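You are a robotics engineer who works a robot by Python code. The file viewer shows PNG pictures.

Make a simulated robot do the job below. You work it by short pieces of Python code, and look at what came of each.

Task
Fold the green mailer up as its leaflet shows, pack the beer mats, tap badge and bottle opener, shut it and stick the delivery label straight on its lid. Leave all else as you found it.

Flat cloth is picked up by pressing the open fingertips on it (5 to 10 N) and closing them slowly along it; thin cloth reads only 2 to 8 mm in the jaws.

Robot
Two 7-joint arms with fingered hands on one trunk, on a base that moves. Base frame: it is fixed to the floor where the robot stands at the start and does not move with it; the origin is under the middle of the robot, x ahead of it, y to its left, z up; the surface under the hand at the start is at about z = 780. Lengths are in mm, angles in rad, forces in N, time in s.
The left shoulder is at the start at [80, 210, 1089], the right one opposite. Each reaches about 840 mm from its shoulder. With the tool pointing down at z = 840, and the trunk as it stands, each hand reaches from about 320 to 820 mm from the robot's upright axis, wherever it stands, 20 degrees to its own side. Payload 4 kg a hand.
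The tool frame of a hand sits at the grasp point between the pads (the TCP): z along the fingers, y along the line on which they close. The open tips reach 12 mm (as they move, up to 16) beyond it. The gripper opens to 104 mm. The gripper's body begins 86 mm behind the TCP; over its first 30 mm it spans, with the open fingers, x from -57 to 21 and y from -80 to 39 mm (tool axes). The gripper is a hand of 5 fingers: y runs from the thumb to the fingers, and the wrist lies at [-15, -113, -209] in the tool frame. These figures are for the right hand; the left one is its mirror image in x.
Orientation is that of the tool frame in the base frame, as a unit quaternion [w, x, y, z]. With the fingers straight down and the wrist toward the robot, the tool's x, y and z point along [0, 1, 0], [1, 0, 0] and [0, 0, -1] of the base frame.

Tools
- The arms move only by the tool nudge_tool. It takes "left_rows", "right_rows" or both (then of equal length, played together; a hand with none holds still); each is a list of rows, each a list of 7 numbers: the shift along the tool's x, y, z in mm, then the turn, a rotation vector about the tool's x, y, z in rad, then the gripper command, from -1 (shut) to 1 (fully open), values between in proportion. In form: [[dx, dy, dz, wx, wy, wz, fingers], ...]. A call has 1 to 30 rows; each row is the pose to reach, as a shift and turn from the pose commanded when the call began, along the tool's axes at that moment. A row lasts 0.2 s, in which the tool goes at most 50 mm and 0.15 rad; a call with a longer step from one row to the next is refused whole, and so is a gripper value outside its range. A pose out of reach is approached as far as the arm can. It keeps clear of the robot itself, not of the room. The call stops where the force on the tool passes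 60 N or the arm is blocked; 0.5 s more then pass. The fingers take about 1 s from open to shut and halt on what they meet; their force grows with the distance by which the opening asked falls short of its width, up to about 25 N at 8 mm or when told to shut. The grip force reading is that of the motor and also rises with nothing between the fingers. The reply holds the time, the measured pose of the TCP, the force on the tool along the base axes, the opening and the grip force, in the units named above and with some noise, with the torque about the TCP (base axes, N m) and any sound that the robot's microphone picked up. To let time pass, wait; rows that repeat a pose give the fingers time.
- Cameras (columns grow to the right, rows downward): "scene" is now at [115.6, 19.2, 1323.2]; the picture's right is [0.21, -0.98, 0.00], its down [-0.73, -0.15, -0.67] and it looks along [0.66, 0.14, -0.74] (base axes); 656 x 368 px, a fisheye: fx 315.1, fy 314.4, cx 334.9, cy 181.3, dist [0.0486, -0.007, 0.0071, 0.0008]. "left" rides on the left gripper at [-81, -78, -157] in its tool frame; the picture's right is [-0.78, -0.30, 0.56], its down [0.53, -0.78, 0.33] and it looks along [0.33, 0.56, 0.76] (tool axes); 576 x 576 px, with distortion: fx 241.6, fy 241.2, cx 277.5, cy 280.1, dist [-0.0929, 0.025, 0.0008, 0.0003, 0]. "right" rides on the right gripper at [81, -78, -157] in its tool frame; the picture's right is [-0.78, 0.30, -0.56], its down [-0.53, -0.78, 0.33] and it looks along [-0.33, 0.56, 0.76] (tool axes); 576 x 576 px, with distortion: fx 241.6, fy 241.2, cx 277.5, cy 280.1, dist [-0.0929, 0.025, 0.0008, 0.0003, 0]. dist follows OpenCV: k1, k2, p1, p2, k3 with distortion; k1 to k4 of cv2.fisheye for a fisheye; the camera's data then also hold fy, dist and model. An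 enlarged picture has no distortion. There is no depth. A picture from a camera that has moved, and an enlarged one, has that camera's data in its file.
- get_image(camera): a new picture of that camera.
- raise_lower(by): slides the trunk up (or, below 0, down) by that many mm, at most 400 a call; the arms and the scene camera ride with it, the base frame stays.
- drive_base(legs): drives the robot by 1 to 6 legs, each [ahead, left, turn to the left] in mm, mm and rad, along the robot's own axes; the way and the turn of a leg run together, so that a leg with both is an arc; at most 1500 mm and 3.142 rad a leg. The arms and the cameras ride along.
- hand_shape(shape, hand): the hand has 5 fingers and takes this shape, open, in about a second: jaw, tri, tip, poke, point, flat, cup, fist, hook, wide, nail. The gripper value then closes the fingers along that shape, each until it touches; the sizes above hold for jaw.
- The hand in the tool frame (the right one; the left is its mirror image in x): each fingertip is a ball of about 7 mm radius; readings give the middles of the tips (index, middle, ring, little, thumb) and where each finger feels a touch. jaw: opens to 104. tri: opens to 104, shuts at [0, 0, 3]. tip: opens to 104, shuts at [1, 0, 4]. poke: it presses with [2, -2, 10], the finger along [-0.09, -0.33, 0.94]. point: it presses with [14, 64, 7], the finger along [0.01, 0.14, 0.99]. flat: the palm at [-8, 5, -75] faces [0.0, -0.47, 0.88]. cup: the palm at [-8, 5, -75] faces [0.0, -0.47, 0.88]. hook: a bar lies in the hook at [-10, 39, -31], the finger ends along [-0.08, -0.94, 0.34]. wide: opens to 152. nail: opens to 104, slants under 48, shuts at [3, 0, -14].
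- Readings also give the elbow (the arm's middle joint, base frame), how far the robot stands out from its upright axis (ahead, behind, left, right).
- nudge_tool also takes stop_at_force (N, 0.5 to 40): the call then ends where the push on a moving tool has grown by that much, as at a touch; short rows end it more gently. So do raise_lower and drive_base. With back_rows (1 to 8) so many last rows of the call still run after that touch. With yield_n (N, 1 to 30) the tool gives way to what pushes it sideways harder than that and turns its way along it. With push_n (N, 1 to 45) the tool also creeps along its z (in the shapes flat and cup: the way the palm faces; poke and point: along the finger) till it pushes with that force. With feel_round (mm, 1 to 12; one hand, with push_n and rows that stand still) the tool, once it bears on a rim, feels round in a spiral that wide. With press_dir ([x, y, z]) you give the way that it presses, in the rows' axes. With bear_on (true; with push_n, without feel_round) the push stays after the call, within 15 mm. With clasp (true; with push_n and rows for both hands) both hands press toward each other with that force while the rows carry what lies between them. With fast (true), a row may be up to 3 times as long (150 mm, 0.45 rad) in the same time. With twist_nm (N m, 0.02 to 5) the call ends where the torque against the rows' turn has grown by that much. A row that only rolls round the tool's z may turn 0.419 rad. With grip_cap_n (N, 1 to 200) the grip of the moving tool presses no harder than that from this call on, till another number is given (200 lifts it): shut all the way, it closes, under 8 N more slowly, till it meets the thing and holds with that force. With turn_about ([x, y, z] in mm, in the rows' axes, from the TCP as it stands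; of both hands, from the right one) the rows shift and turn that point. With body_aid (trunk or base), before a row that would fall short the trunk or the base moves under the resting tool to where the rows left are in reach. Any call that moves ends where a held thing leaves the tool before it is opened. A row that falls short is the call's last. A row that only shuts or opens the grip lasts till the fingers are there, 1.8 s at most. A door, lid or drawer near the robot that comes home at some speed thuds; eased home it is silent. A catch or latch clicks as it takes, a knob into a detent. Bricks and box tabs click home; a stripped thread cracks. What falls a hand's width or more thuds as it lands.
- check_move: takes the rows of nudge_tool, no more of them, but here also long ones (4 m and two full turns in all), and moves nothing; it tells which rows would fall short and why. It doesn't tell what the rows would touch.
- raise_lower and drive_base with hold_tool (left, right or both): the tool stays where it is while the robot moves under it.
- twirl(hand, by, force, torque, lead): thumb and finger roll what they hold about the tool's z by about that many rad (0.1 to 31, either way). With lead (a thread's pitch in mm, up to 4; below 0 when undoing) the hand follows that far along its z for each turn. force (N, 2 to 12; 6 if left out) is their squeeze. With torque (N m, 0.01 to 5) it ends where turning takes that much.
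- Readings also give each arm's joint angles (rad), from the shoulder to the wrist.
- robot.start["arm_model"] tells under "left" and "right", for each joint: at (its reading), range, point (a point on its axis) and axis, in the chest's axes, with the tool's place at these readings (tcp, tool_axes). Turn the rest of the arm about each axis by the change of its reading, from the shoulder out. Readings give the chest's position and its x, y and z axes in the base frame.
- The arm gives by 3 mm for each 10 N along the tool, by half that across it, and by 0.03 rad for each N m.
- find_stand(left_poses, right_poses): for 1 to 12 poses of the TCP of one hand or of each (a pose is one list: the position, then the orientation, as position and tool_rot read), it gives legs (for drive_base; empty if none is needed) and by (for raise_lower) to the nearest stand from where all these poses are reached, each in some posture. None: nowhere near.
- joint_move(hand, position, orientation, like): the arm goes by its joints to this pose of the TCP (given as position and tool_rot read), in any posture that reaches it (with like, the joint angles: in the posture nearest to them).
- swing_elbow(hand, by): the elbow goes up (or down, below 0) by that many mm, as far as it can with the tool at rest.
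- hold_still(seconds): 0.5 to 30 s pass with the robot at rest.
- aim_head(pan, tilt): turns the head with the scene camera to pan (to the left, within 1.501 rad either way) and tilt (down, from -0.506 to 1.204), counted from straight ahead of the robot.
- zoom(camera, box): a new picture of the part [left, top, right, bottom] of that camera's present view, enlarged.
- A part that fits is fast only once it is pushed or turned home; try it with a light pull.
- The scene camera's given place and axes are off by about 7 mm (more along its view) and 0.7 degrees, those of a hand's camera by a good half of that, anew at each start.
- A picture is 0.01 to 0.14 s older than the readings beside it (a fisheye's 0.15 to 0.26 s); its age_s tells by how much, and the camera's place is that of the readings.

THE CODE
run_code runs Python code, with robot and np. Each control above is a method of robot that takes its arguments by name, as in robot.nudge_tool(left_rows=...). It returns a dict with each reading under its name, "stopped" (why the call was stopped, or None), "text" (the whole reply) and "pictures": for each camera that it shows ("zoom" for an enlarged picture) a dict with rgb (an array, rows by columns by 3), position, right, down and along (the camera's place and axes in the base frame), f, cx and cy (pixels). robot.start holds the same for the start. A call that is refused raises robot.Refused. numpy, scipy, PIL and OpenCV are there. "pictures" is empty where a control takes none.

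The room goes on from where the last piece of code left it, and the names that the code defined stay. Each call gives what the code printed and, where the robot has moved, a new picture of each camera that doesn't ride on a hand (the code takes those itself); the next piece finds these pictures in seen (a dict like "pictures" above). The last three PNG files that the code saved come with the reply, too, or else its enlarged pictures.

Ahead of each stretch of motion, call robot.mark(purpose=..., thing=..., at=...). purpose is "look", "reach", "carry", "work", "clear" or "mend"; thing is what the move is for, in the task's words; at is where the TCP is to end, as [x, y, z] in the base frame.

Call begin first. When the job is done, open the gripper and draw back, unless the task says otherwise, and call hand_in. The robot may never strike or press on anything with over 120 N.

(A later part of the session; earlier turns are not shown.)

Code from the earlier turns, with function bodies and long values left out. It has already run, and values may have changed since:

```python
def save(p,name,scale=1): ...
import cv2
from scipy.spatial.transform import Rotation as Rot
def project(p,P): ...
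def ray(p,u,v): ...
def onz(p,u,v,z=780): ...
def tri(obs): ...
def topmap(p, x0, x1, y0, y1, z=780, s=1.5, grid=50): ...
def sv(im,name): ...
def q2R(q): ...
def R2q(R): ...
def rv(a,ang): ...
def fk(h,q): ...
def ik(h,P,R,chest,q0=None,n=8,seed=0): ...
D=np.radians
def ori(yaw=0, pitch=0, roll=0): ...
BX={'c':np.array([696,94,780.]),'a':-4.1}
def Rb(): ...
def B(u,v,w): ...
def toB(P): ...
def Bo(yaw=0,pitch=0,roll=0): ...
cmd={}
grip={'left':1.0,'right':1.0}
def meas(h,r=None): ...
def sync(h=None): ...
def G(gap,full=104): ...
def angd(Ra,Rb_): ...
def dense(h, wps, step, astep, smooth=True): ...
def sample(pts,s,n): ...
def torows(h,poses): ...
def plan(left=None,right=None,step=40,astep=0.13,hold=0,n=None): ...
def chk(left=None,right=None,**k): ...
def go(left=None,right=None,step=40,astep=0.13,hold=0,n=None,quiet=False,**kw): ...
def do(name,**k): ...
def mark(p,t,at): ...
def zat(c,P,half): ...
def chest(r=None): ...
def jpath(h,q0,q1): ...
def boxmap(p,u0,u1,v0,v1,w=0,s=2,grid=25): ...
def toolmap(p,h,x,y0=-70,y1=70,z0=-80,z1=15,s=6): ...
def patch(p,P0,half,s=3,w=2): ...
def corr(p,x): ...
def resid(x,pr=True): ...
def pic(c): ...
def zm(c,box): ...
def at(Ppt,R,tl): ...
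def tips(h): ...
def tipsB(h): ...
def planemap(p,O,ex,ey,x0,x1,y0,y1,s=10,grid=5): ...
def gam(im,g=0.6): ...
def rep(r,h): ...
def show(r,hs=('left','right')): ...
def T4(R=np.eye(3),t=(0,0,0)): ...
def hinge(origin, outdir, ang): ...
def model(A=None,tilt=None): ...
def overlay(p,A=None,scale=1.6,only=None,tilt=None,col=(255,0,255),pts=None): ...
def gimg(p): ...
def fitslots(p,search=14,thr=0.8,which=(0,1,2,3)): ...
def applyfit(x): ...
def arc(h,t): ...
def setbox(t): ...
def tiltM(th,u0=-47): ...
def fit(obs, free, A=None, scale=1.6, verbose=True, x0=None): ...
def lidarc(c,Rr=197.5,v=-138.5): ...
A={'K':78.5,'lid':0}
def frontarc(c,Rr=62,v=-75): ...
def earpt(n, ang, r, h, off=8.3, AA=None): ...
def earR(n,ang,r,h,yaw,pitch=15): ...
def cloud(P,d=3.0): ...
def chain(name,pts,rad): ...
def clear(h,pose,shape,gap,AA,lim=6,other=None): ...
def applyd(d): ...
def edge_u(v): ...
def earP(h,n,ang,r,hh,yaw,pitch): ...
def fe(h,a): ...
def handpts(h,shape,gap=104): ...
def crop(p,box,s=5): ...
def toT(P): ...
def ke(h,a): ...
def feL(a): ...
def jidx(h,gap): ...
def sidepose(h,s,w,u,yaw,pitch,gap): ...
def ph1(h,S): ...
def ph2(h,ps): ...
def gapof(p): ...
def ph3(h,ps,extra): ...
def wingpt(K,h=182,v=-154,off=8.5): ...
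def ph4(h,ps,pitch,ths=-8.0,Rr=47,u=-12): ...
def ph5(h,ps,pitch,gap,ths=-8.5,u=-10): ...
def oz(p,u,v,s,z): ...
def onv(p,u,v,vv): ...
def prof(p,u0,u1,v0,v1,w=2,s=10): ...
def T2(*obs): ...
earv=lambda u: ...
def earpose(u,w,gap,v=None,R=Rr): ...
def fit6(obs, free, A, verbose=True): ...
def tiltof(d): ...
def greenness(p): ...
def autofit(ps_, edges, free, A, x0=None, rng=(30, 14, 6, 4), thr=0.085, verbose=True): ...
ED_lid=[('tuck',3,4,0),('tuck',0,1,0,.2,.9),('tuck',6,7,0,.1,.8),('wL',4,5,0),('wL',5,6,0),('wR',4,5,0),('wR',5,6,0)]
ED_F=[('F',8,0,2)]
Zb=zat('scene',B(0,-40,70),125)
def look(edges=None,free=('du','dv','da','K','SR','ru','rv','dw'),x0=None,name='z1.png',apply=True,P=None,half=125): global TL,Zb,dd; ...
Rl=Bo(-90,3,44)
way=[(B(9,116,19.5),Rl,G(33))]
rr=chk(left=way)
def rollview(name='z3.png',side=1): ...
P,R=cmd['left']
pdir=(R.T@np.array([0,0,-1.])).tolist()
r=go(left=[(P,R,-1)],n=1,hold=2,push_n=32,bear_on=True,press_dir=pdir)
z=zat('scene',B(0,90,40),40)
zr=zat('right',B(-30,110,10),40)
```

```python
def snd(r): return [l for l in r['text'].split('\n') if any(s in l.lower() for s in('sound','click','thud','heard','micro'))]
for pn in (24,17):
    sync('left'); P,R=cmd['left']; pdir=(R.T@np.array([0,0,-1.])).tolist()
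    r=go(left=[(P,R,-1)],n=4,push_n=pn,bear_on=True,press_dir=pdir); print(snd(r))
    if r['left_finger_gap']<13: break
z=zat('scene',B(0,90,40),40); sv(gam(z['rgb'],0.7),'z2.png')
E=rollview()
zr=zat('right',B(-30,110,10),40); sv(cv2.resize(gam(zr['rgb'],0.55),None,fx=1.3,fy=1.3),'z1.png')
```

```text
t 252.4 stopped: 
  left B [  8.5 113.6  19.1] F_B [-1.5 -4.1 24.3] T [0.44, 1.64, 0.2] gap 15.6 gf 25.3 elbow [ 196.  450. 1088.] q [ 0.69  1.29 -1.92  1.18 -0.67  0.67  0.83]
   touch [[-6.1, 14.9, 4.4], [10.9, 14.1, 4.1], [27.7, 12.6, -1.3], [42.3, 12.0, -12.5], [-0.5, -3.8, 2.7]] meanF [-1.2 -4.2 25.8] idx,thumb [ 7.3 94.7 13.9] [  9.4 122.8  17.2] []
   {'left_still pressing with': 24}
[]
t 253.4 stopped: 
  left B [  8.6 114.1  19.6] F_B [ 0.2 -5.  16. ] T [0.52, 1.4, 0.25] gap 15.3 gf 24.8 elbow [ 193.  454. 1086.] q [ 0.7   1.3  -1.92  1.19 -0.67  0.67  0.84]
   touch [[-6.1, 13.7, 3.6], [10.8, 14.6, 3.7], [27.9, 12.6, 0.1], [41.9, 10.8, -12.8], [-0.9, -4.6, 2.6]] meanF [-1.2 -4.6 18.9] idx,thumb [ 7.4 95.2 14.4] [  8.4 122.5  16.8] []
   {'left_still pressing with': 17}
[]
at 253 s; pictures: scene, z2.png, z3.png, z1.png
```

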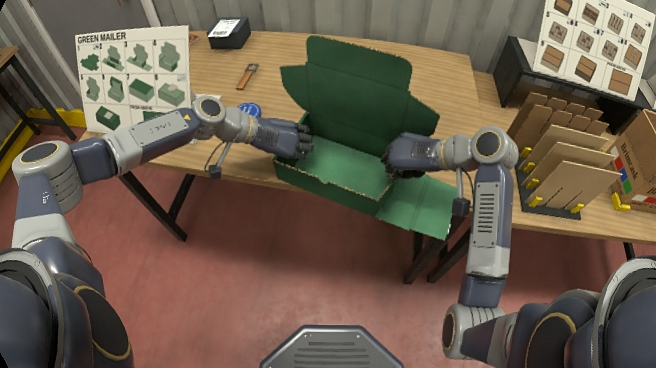

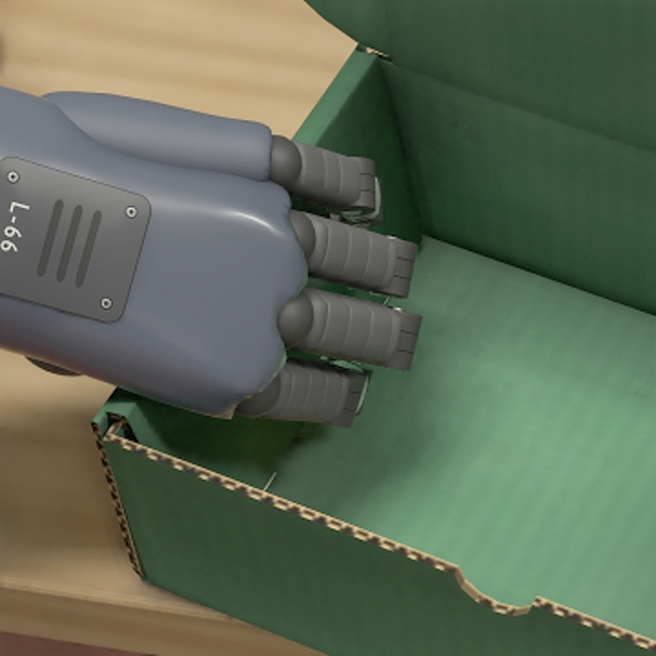

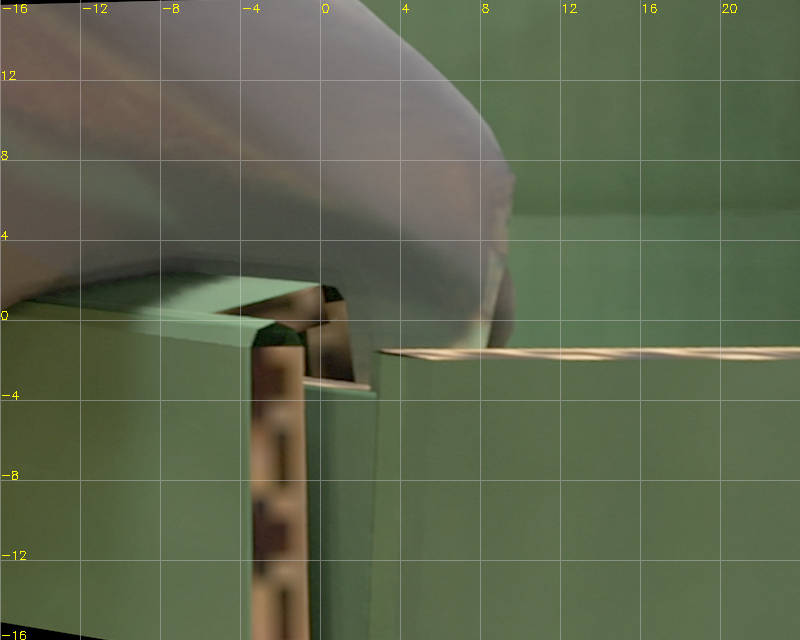

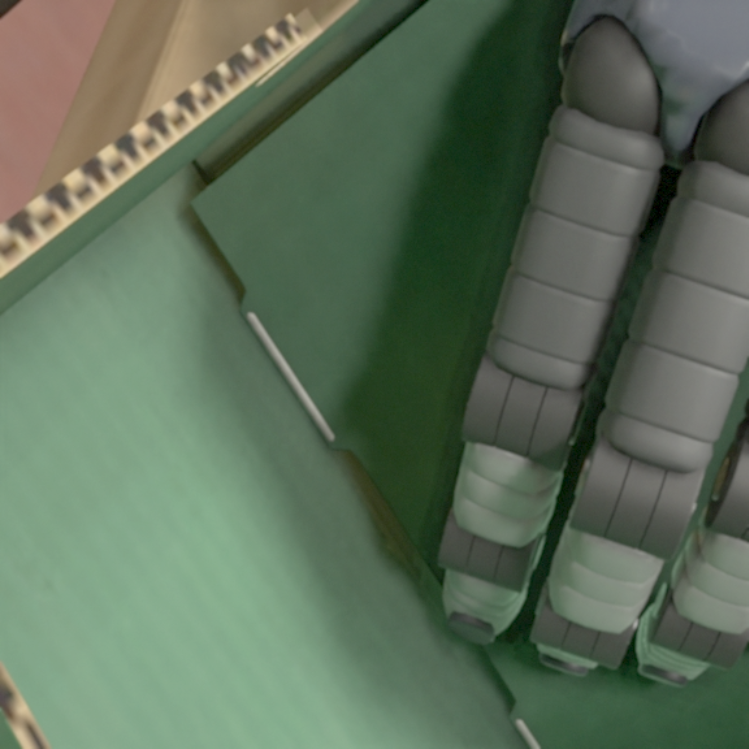

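```python
sync('left'); P,R=cmd['left']; pdir=(R.T@np.array([0,0,-1.])).tolist()
print(np.degrees(Rot.from_matrix(Bo(-90,3,44).T@R).as_rotvec()))
R2=R@Bo(-90,3,44).T@Bo(-90,3,41.5)
r=go(left=[(P,R2,-1)],n=5,hold=1,push_n=15,bear_on=True,press_dir=pdir); print(snd(r))
z=zat('scene',B(0,90,40),40); sv(gam(z['rgb'],0.7),'z2.png')
E=rollview()
zr=zat('right',B(-30,110,10),40); sv(cv2.resize(gam(zr['rgb'],0.55),None,fx=1.3,fy=1.3),'z1.png')
```

```text
[ 1.  -6.3 -0.6]
t 254.8 stopped: 
  left B [  8.8 114.7  18.6] F_B [-2.  -3.5 15.3] T [0.35, 0.6, 0.22] gap 14.8 gf 25.1 elbow [ 199.  451. 1091.] q [ 0.68  1.31 -1.93  1.18 -0.66  0.68  0.85]
   touch [[-4.6, 13.7, 3.6], [11.5, 12.8, 3.9], [27.8, 11.9, -0.1], [43.4, 11.4, -12.6], [0.6, -4.9, 1.8]] meanF None idx,thumb [ 7.9 96.4 13.2] [  9.8 122.7  16.6] []
   {'left_still pressing with': 15}
[]
at 255 s; pictures: scene, z2.png, z3.png, z1.png
```

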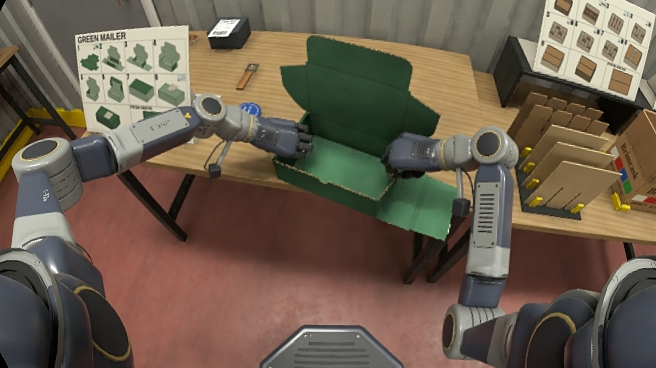

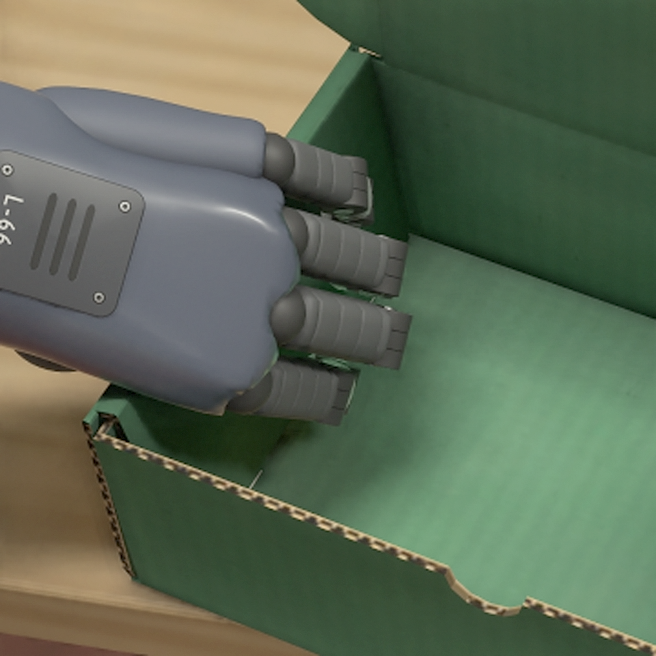

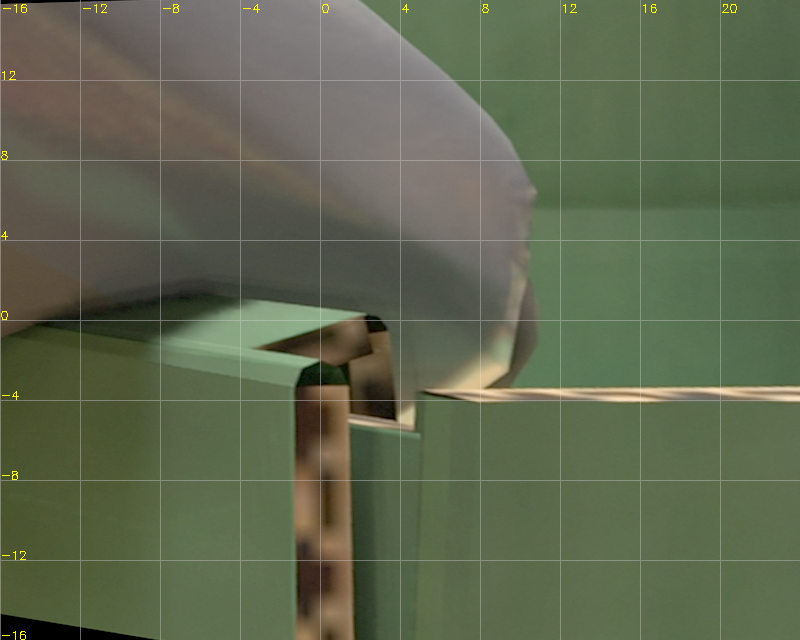

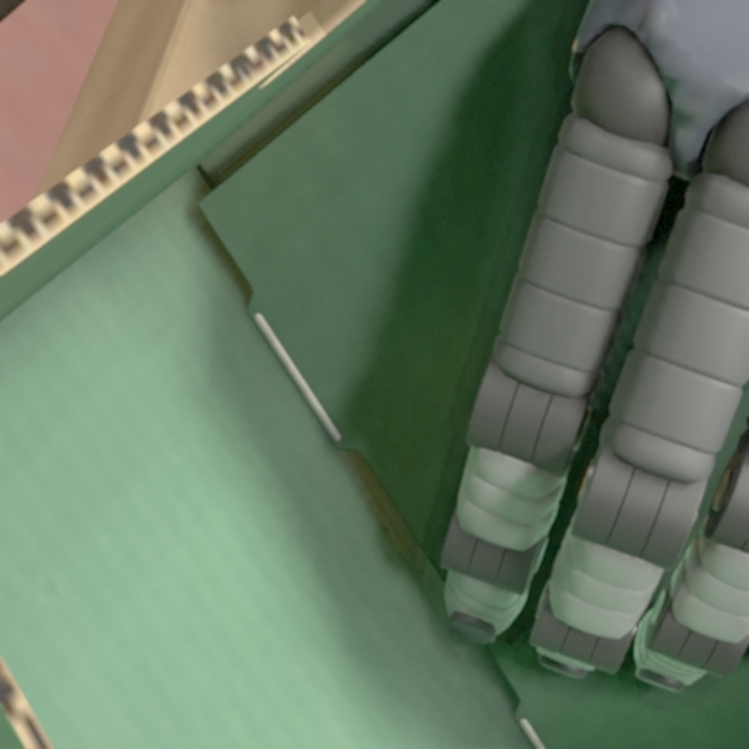

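```python
sync('left'); P,R=cmd['left']
R2=R@Bo(-90,3,41.5).T@Bo(-90,8,34)
mark('mend','green mailer left inner panel',P+[0,0,1])
r=go(left=[(P+[0,0,3.8],R2,-1)],n=5,hold=2); print(snd(r))
z=zat('scene',B(0,90,40),40); sv(gam(z['rgb'],0.7),'z2.png')
E=rollview()
zr=zat('right',B(-30,110,10),40); sv(cv2.resize(gam(zr['rgb'],0.55),None,fx=1.3,fy=1.3),'z1.png')
```

```text
t 256.4 stopped: 
  left B [  9.5 117.7  17.5] F_B [2.4 0.1 1.7] T [0.59, 0.01, 0.18] gap 11.7 gf 24.9 elbow [ 213.  445. 1093.] q [ 0.63  1.31 -1.9   1.05 -0.6   0.83  0.9 ]
   touch [[-5.2, 7.2, 2.5], [10.5, 8.4, 2.8], [26.5, 9.7, -1.1], [42.9, 13.5, -11.1], [-0.8, -2.6, 1.8]] meanF [ 1.7 -1.3  2.2] idx,thumb [  6.2 105.   13.3] [ 10.9 123.   15.8] []
[]
at 256 s; pictures: scene, z2.png, z3.png, z1.png
```

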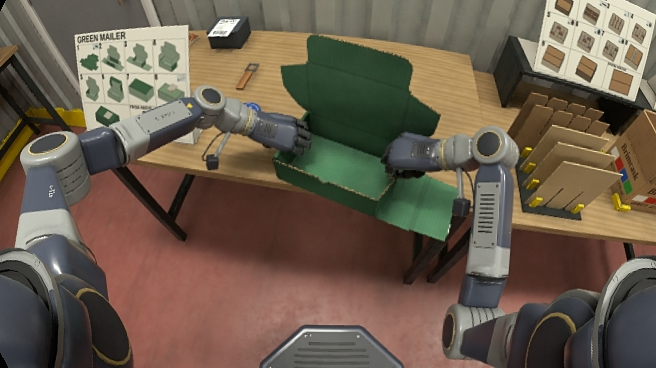

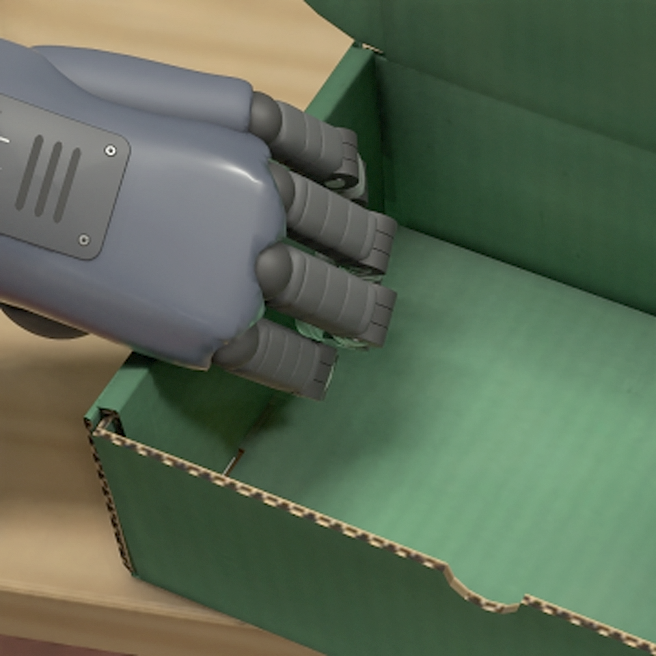

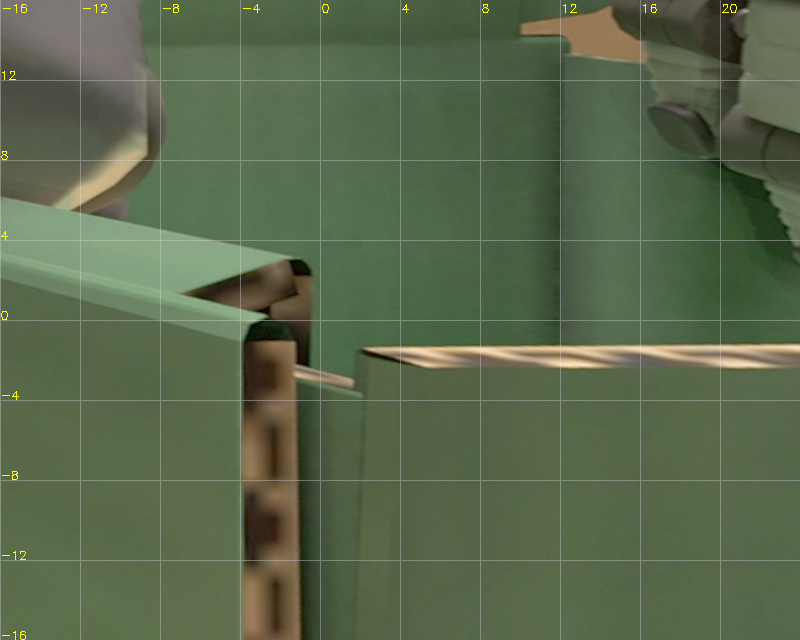

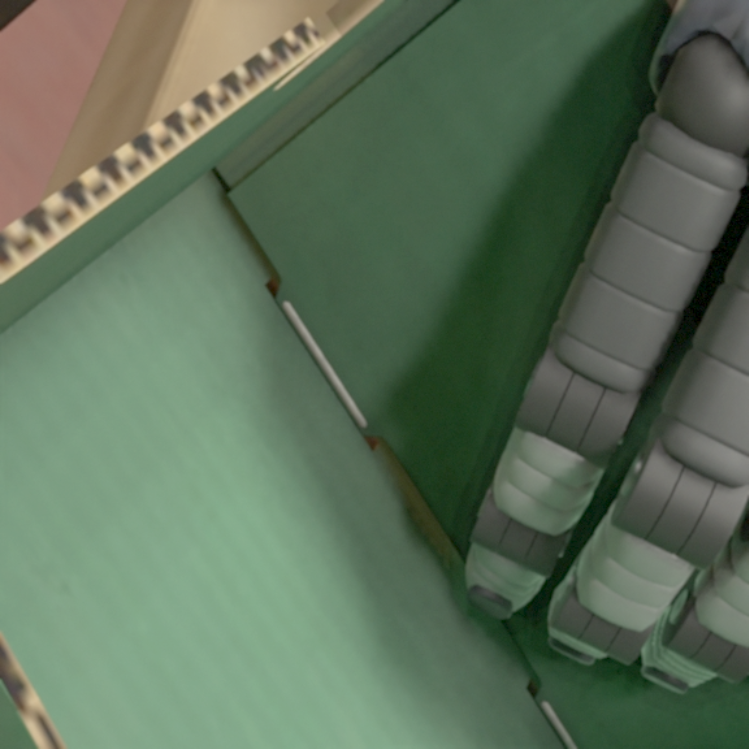

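```python
sync('left'); P,R=cmd['left']
R2=Bo(-90,3,43)
mark('work','green mailer left inner panel',B(9,116,18))
r=go(left=[(B(9.5,116.5,22),R2,-1)],n=4,grip_cap_n=10); print(snd(r))
P,R=cmd['left']; pdir=(R.T@np.array([0,0,-1.])).tolist()
r=go(left=[(P,R,-1)],n=8,push_n=34,bear_on=True,press_dir=pdir); print(snd(r))
z=zat('scene',B(0,90,40),40); sv(gam(z['rgb'],0.7),'z2.png')
E=rollview()
zr=zat('right',B(-30,110,10),40); sv(cv2.resize(gam(zr['rgb'],0.55),None,fx=1.3,fy=1.3),'z1.png')
```

```text
t 257.7 stopped: 
  left B [ 10.  117.   25.1] F_B [ 4.3  0.2 12.6] T [0.28, 1.41, 0.13] gap 12.8 gf 10.3 elbow [ 184.  454. 1080.] q [ 0.73  1.27 -1.89  1.19 -0.66  0.68  0.77]
   touch [[-6.2, 7.8, 4.1], [10.4, 9.7, 2.0], [27.5, 9.7, -0.9], [42.3, 11.0, -12.7], [-4.0, -1.9, 2.5]] meanF None idx,thumb [  7.6 102.7  19.5] [  8.7 123.7  21.1] ['heard: click, click']
   {'heard': 'click, click'}
['heard: click, click']
t 259.7 stopped: 
  left B [ 10.5 115.3  19.7] F_B [ 3.5 -0.6 34.2] T [0.46, 2.39, 0.36] gap 11.6 gf 9.9 elbow [ 191.  452. 1078.] q [ 0.71  1.26 -1.89  1.17 -0.65  0.68  0.79]
   touch [[-5.6, 6.8, 2.2], [11.1, 9.0, 2.6], [27.9, 10.8, 0.3], [43.3, 11.4, -12.0], [-2.2, -2.2, 2.2]] meanF [ 4.3  0.6 28.6] idx,thumb [  7.9 102.1  14.3] [  9.1 122.   16.9] []
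   {'left_still pressing with': 34}
[]
at 260 s; pictures: scene, z2.png, z3.png, z1.png
```

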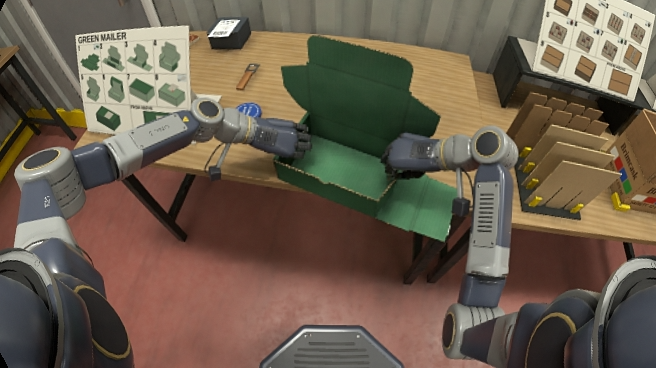

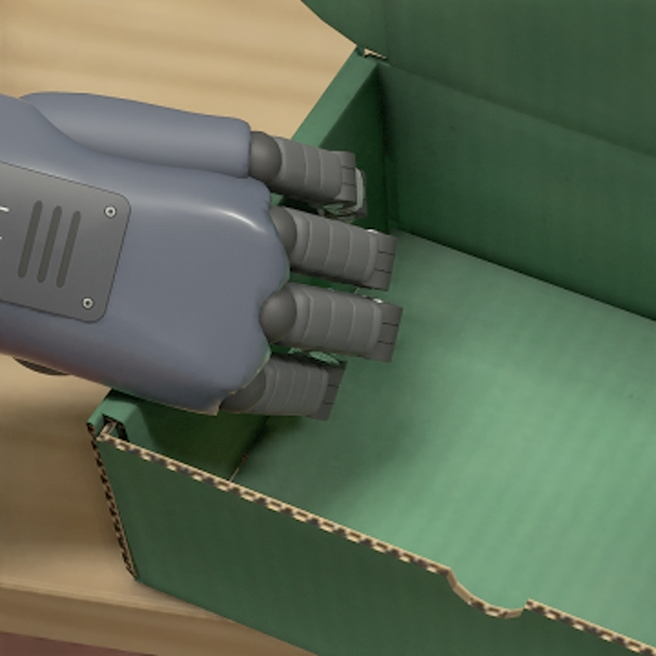

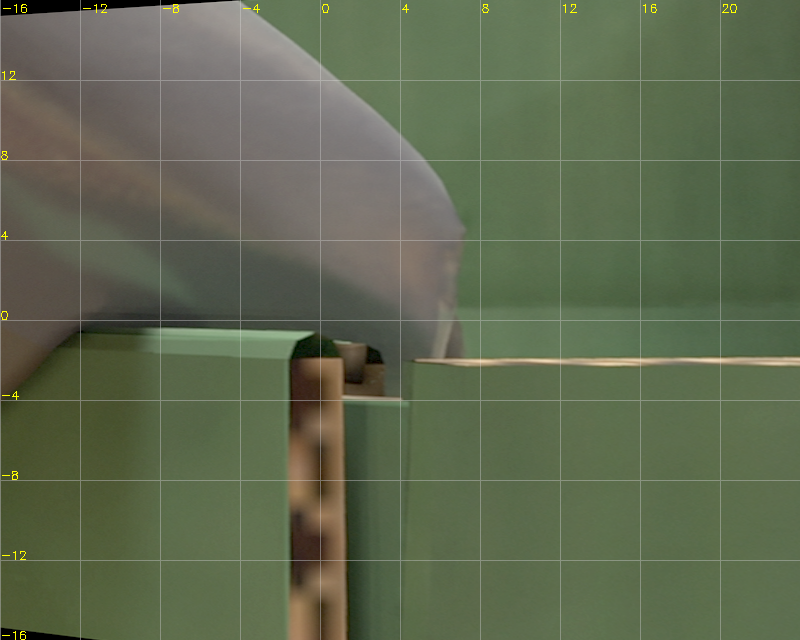

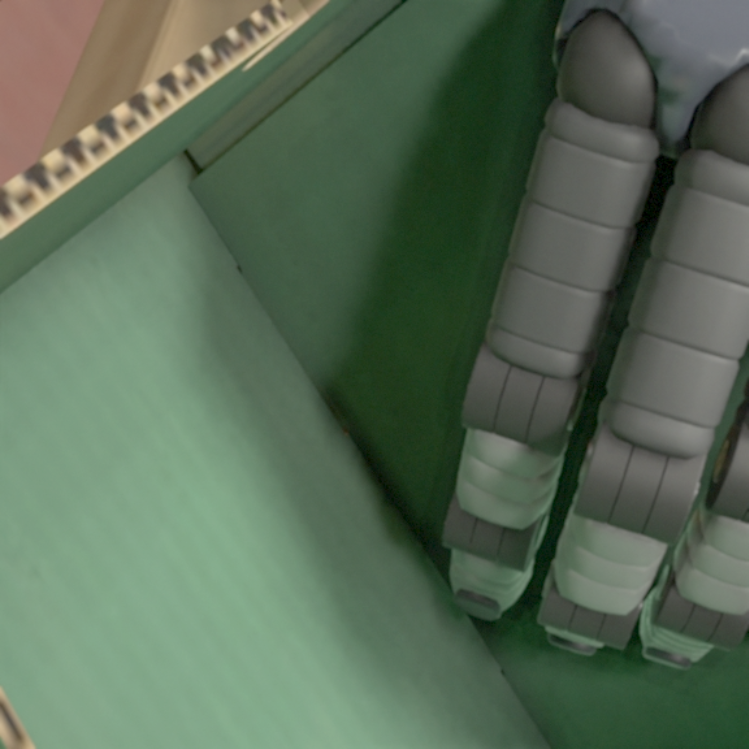

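```python
A.update(SL=89,s1L=90,s2L=91)
look(free=('du','dv','da','K'))
print(BX,[round(float(edge_u(v)),1) for v in (-350,-250,-120,0,120)])
h='right'
Pr,Rr_=meas('right'); pb=toB(Pr)
def ph1r(S):
    a=D(S); Rr=np.interp(S,[0,90],[130,128]); off=9
    return sidepose('right',-0.7-Rr*np.cos(a)-off*np.sin(a),2+Rr*np.sin(a)-off*np.cos(a),np.interp(S,[10,90],[-46,-26]),np.interp(S,[0,90],[55,72]),np.interp(S,[0,30,90],[50,45,24]),104)
out=[(Pr+[0,0,1],Rr_,G(30)),(B(pb[0],pb[1]-2,70),Rr_,G(44)),(B(pb[0]-4,pb[1]-12,104),Rr_,G(50)),(B(-30,-250,110),Bo(72,26,-6),G(80))]
ent=[sidepose(h,-190,45,-52,58,42,104),sidepose(h,-178,-13,-50,55,50,104),sidepose(h,-132,-14,-46,55,50,104)]
for w_,g in zip(out+ent,(30,44,50,80,104,104,104)): print(toB(w_[0]),clear(h,w_[:2],'jaw',g,dict(A,eKR=80),lim=5))
chk(right=out+ent+[ph1r(S) for S in (5,15,30,45,60,75,90)]+[ph2(h,p) for p in (15,30,45,60,75,90)]);
```

```text
{'du': -0.5, 'dv': 0.0, 'da': -0.8, 'K': 91.5} n [82] of 84 med 0.3
{'c': array([547. , 127.2, 780. ]), 'a': np.float64(-5.318061065135395)} [37.2, 10.9, -23.3, -54.9, -86.5]
[  18.8 -125.7   44.8] 
[  18.8 -127.7   70. ] 
[  14.8 -137.7  104. ] 
[ -30. -250.  110.] 
[ -71.1 -350.4    8.3] 
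[ -68.1 -332.8  -55.7] 
[ -64.1 -286.8  -56.7] idx/s2R:-8 mid/s2R:-8 ring/s2R:-4
every row is in reach
right fingertips at the last pose, as now bent (base frame): [[521.0, 27.0, 863.0], [537.0, 25.0, 863.0], [554.0, 25.0, 866.0], [569.0, 23.0, 877.0], [524.0, 13.0, 862.0]]
at 260 s; pictures: scene, z1.png
```

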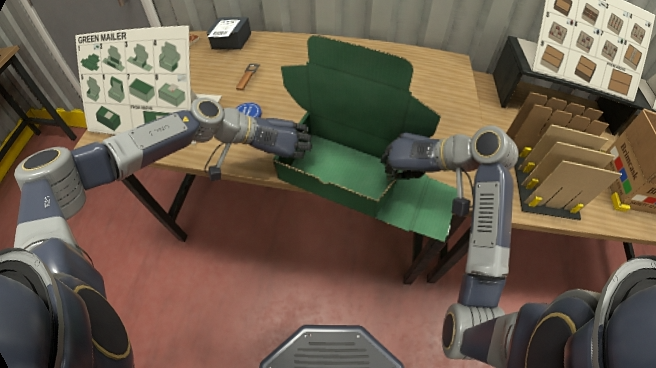

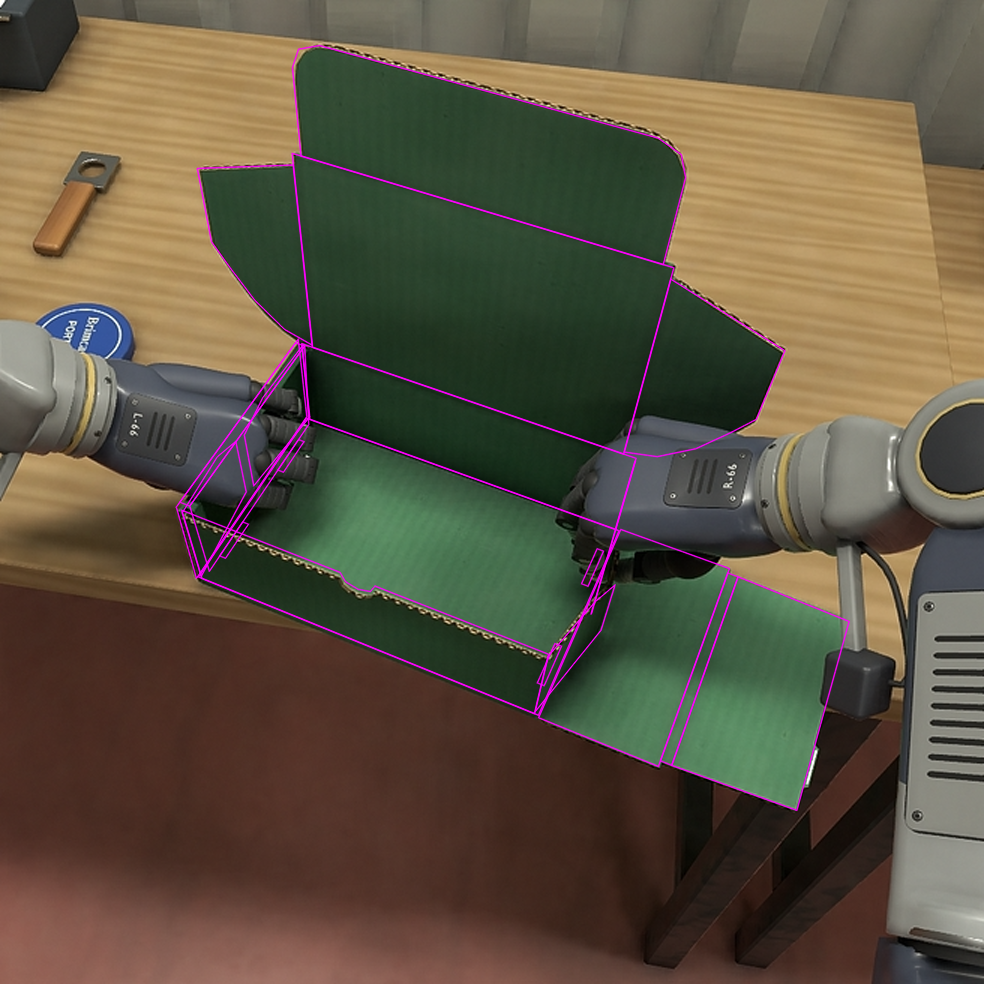

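```python
sync('left'); P,R=cmd['left']; pdir=(R.T@np.array([0,0,-1.])).tolist()
mark('work','green mailer, held by its left wall',P)
r=go(left=[(P,R,-1)],n=2,push_n=22,bear_on=True,press_dir=pdir,grip_cap_n=18,quiet=True)
sync('right')
ent=[sidepose(h,-190,45,-52,58,42,104),sidepose(h,-180,-18,-50,55,52,104),sidepose(h,-138,-22,-46,55,53,104)]
mark('reach','green mailer right side wall',ent[-1][0])
r=go(right=[(cmd['right'][0],cmd['right'][1],G(30))],n=1,quiet=True,grip_cap_n=200)
r=go(right=out[1:]+ent,step=36); show(r,['left'])
look(free=('du','dv','da','K','SR'))
pr=pic('right'); sv(overlay(pr,A,1.6),'r.png')
```

```text
t 265.3 stopped: 
  right B [ -62.3 -291.   -65.9] F_B [ 0.8 -0.3 -0.5] T [-0.05, 0.03, 0.01] gap 100.0 gf 0.1 elbow [ 116. -159.  876.] q [ 0.76 -0.24  0.29  1.3   1.64 -1.61 -2.08]
   touch None meanF None idx,thumb [ -46.5 -257.3  -21.3] [ -82.4 -318.9 -115.3] []
   {'left_still pressing with': 22}
t 265.3 stopped: 
  left B [  7.8 114.9  19.6] F_B [ 4.   0.5 22.8] T [0.29, 1.87, 0.04] gap 10.6 gf 18.2 elbow [ 187.  452. 1078.] q [ 0.72  1.26 -1.89  1.17 -0.66  0.69  0.77]
   touch [[-4.7, 8.4, 2.8], [11.2, 9.0, 2.6], [28.2, 10.0, 0.0], [43.4, 10.4, -12.2], [-2.6, -1.5, 2.0]] meanF None idx,thumb [  5.9 101.8  15.7] [  7.6 121.   16.1] []
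   {'left_still pressing with': 22}
{'du': -0.7, 'dv': -3.1, 'da': -0.2, 'K': 91.0, 'SR': 1.7} n [72] of 84 med 0.52
at 265 s; pictures: scene, z1.png, r.png
```

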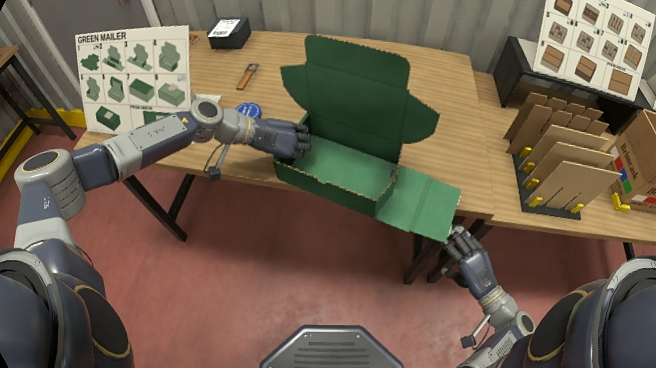

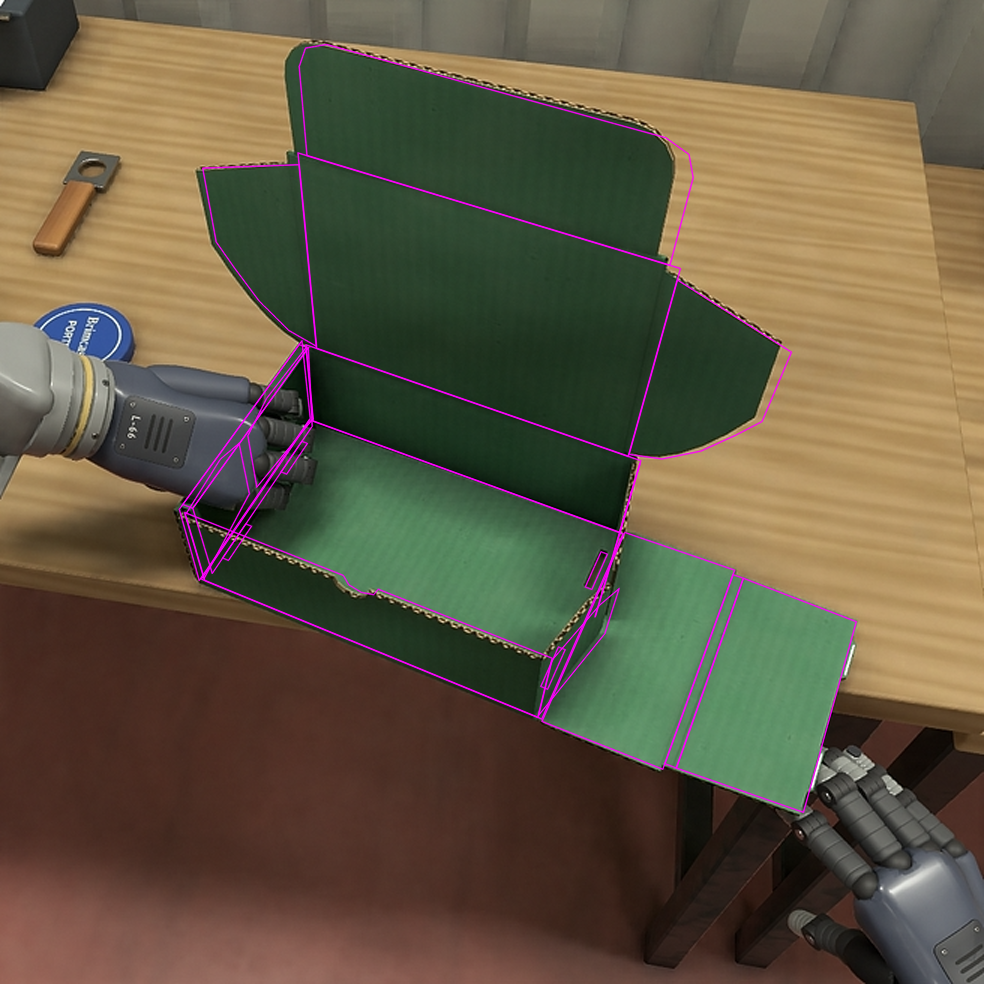

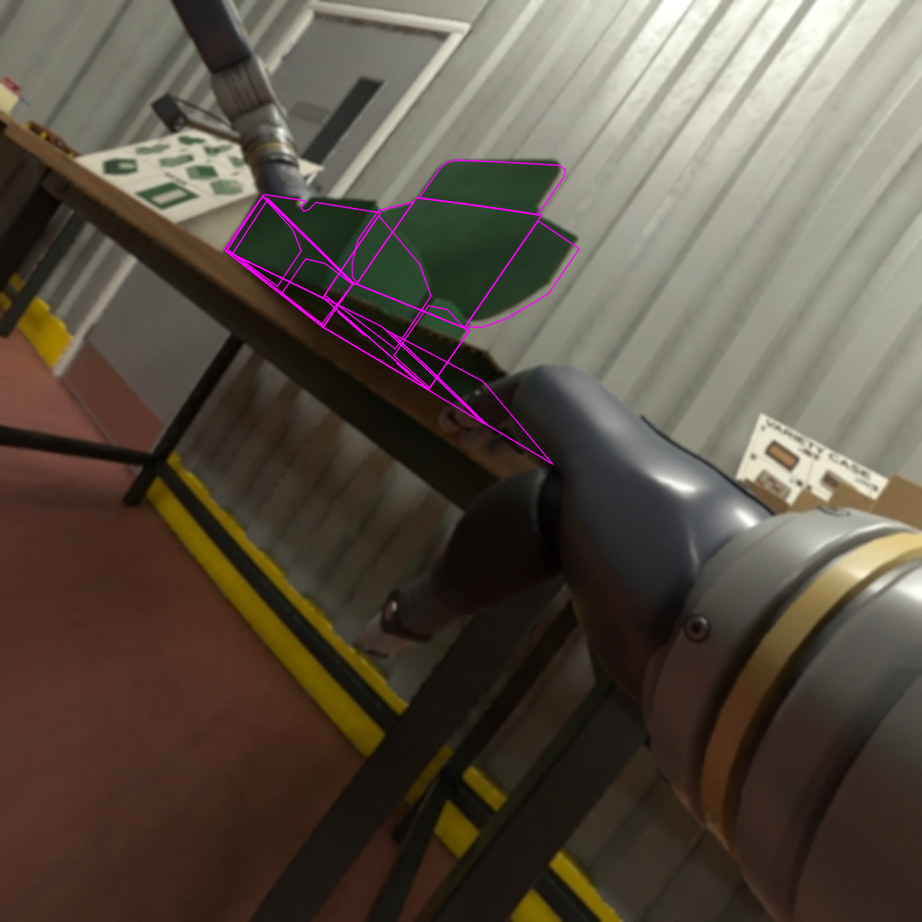

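```python
dd=autofit([Zb],ED_lid+ED_F,['du','dv','da','K','ru'],A); applyd({k:dd[k] for k in('du','dv','da')})
mark('work','green mailer right side wall',ph1r(90)[0])
r=go(right=[ph1r(S) for S in (5,15,30,45)],step=14,stop_at_force=7); show(r,['left'])
if not r['stopped']:
    r=go(right=[ph1r(S) for S in (60,75,88)],step=14); show(r,['left'])
look(edges=ED_lid[:5]+ED_F,free=('du','dv','da','K','ru'),apply=False)
pr=pic('right'); sv(overlay(pr,dict(A,SR=88),1.6),'r.png')
```

```text
{'du': 0.2, 'dv': 1.3, 'da': -0.9, 'K': 90.9, 'ru': -2.0} n [57] of 57 med 0.1
t 271.4 stopped: 
  right B [ -50.6 -260.2   51.8] F_B [-0.5 -0.6 -0.4] T [0.03, -0.04, 0.0] gap 101.2 gf 0.0 elbow [ 106. -166.  881.] q [ 0.66 -0.27  0.24  1.9   1.41 -1.56 -1.5 ]
   touch [None, [-8.2, 71.7, -44.1], None, None, None] meanF None idx,thumb [ -36.2 -216.3   86.9] [ -70.8 -300.2   11.5] []
   {'left_still pressing with': 22}
t 271.4 stopped: 
  left B [  6.9 119.5  17.9] F_B [-1.3  5.2 20.7] T [-0.13, 0.71, -0.13] gap 10.7 gf 18.4 elbow [ 178.  452. 1067.] q [ 0.73  1.23 -1.87  1.17 -0.66  0.69  0.71]
   touch [[-5.3, 10.9, 5.4], [10.5, 7.8, 4.3], None, None, [-1.7, -0.6, 0.8]] meanF None idx,thumb [  5.9 105.8  13.2] [  6.7 125.5  14.4] []
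   {'left_still pressing with': 22}
t 273.3 stopped: 
  right B [ -36.8 -185.3  107.8] F_B [-0.6 -1.8  0.6] T [0.02, 0.0, 0.01] gap 101.9 gf 0.0 elbow [ 173. -200.  865.] q [ 0.44 -0.01  0.03  2.1   1.   -1.57 -0.99]
   touch [[10.2, 62.6, 8.2], None, None, None, None] meanF None idx,thumb [ -26.1 -133.1  129.5] [ -54.  -236.2   80.5] []
   {'left_still pressing with': 22}
t 273.3 stopped: 
  left B [  6.7 119.7  17.7] F_B [-1.6  5.4 22.7] T [-0.23, 0.54, -0.16] gap 10.7 gf 17.8 elbow [ 179.  452. 1064.] q [ 0.74  1.22 -1.87  1.17 -0.66  0.69  0.7 ]
   touch [[-5.5, 11.2, 7.0], [11.0, 8.1, 4.3], None, None, [-0.8, -0.7, 1.4]] meanF None idx,thumb [  6.5 106.   13.8] [  6.6 125.7  14.2] []
   {'left_still pressing with': 22}
{'du': 9.2, 'dv': -9.2, 'da': -16.7, 'K': 99.0, 'ru': -36.4} n [18] of 48 med 0.09
at 273 s; pictures: scene, z1.png, r.png
```

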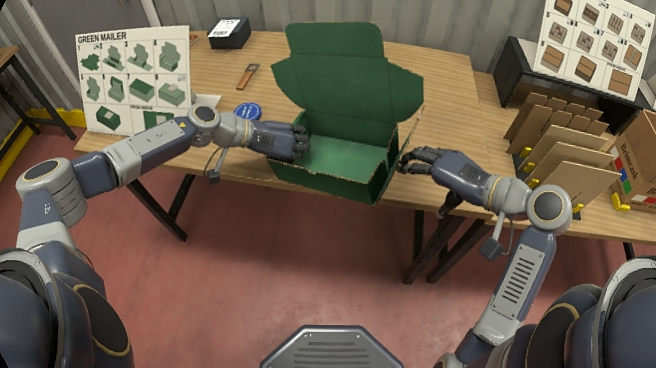

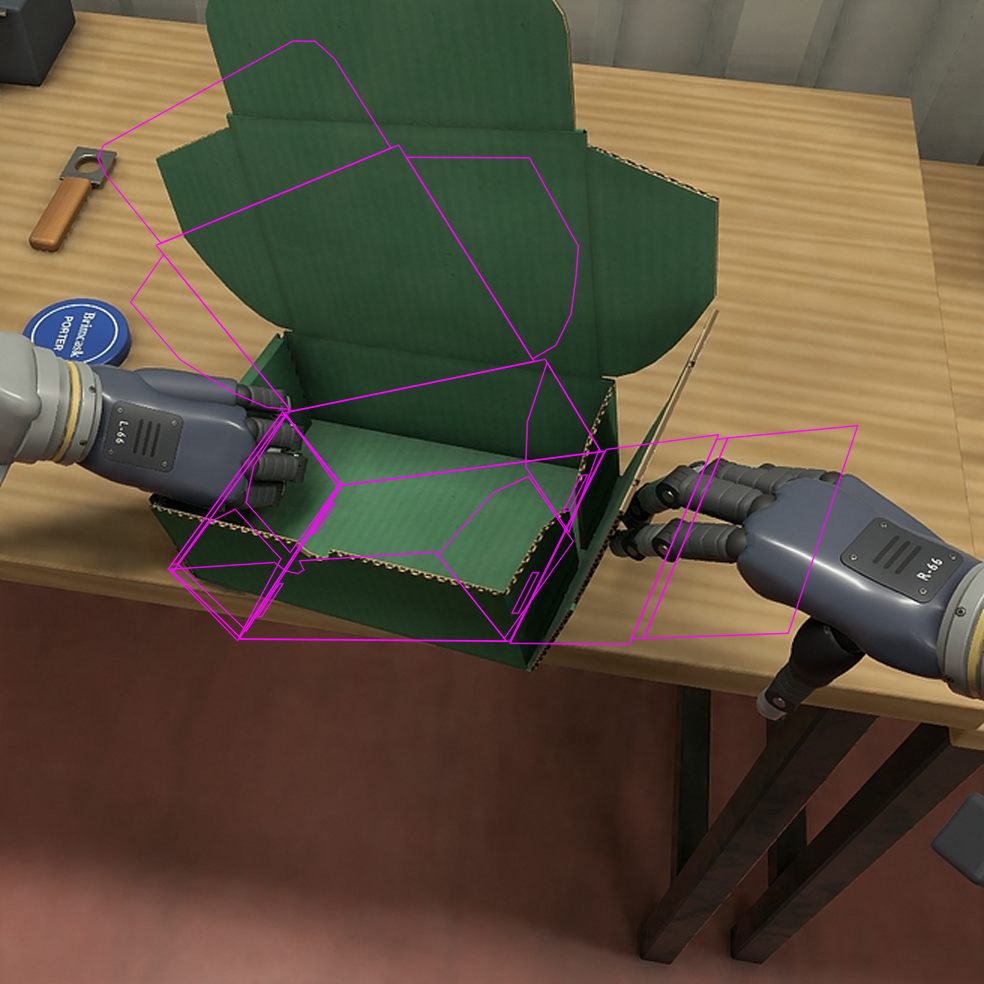

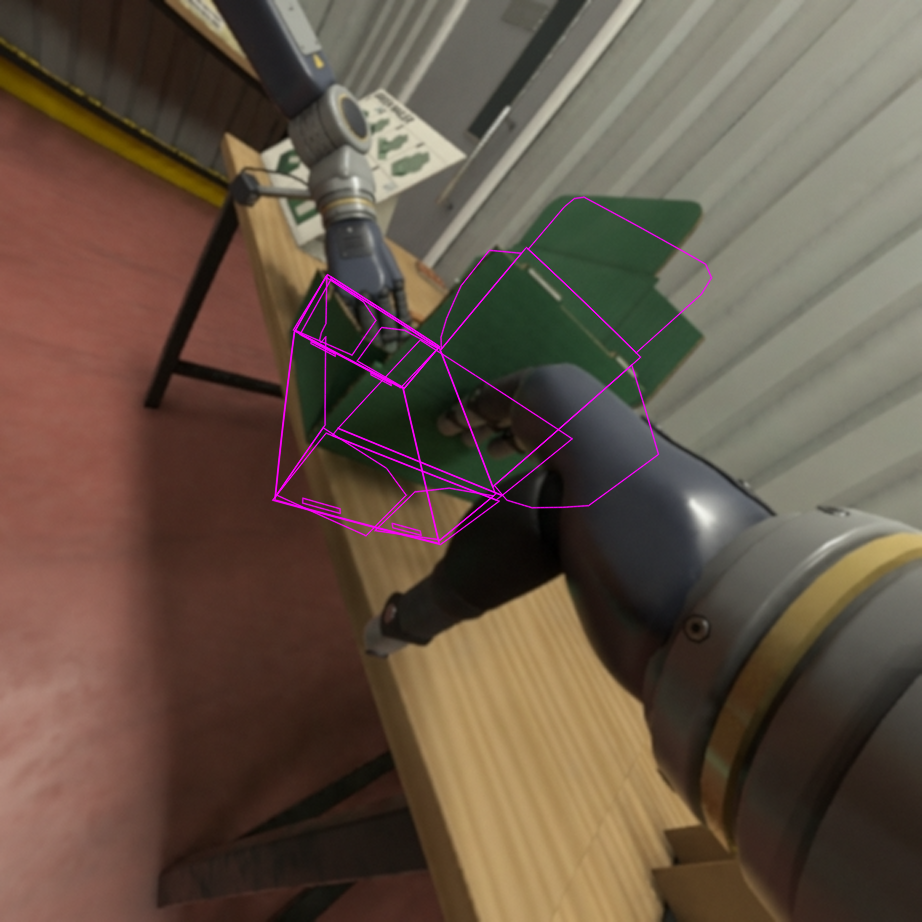

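```python
Zb=zat('scene',B(0,-10,110),135)
ed=ED_lid[:6]+ED_F
dd=autofit([Zb],ed,['du','dv','da','K','ru','rv','dw'],A,x0=dict(ru=-9,dw=16,da=3,du=6),rng=(50,30,14,6,4))
keep=dict(BX); Ak=dict(A); applyd(dd); sv(overlay(Zb,dict(A,SR=78,s1R=5,s2R=5,eFR=85,eKR=85),1.5,tilt=tiltof(dd)),'z1.png')
pr=pic('right'); sv(overlay(pr,dict(A,SR=78,s1R=5,s2R=5),1.6,tilt=tiltof(dd)),'r.png')
print(tipsB('left'),tipsB('right'))
BX.update(keep); A.update(Ak)
zl=pic('left'); sv(cv2.resize(gam(zl['rgb'],0.7),None,fx=1.5,fy=1.5),'z3.png')
```

```text
{'du': -0.9, 'dv': 4.7, 'da': -0.3, 'K': 86.1, 'ru': -14.5, 'rv': 0.2, 'dw': 25.2} n [52] of 52 med 0.1
[[  6.9 101.3  13.8]
 [ 18.3 102.3  23.8]
 [ 27.2 104.1  37.6]
 [ 29.3 104.3  56.2]
 [  6.9 121.   14.2]] [[ -24.5 -138.   129.5]
 [  -6.6 -140.6  129.4]
 [   8.1 -147.5  133.5]
 [  19.1 -162.4  149.2]
 [ -51.9 -241.2   80.5]]
at 273 s; pictures: z1.png, r.png, z3.png
```

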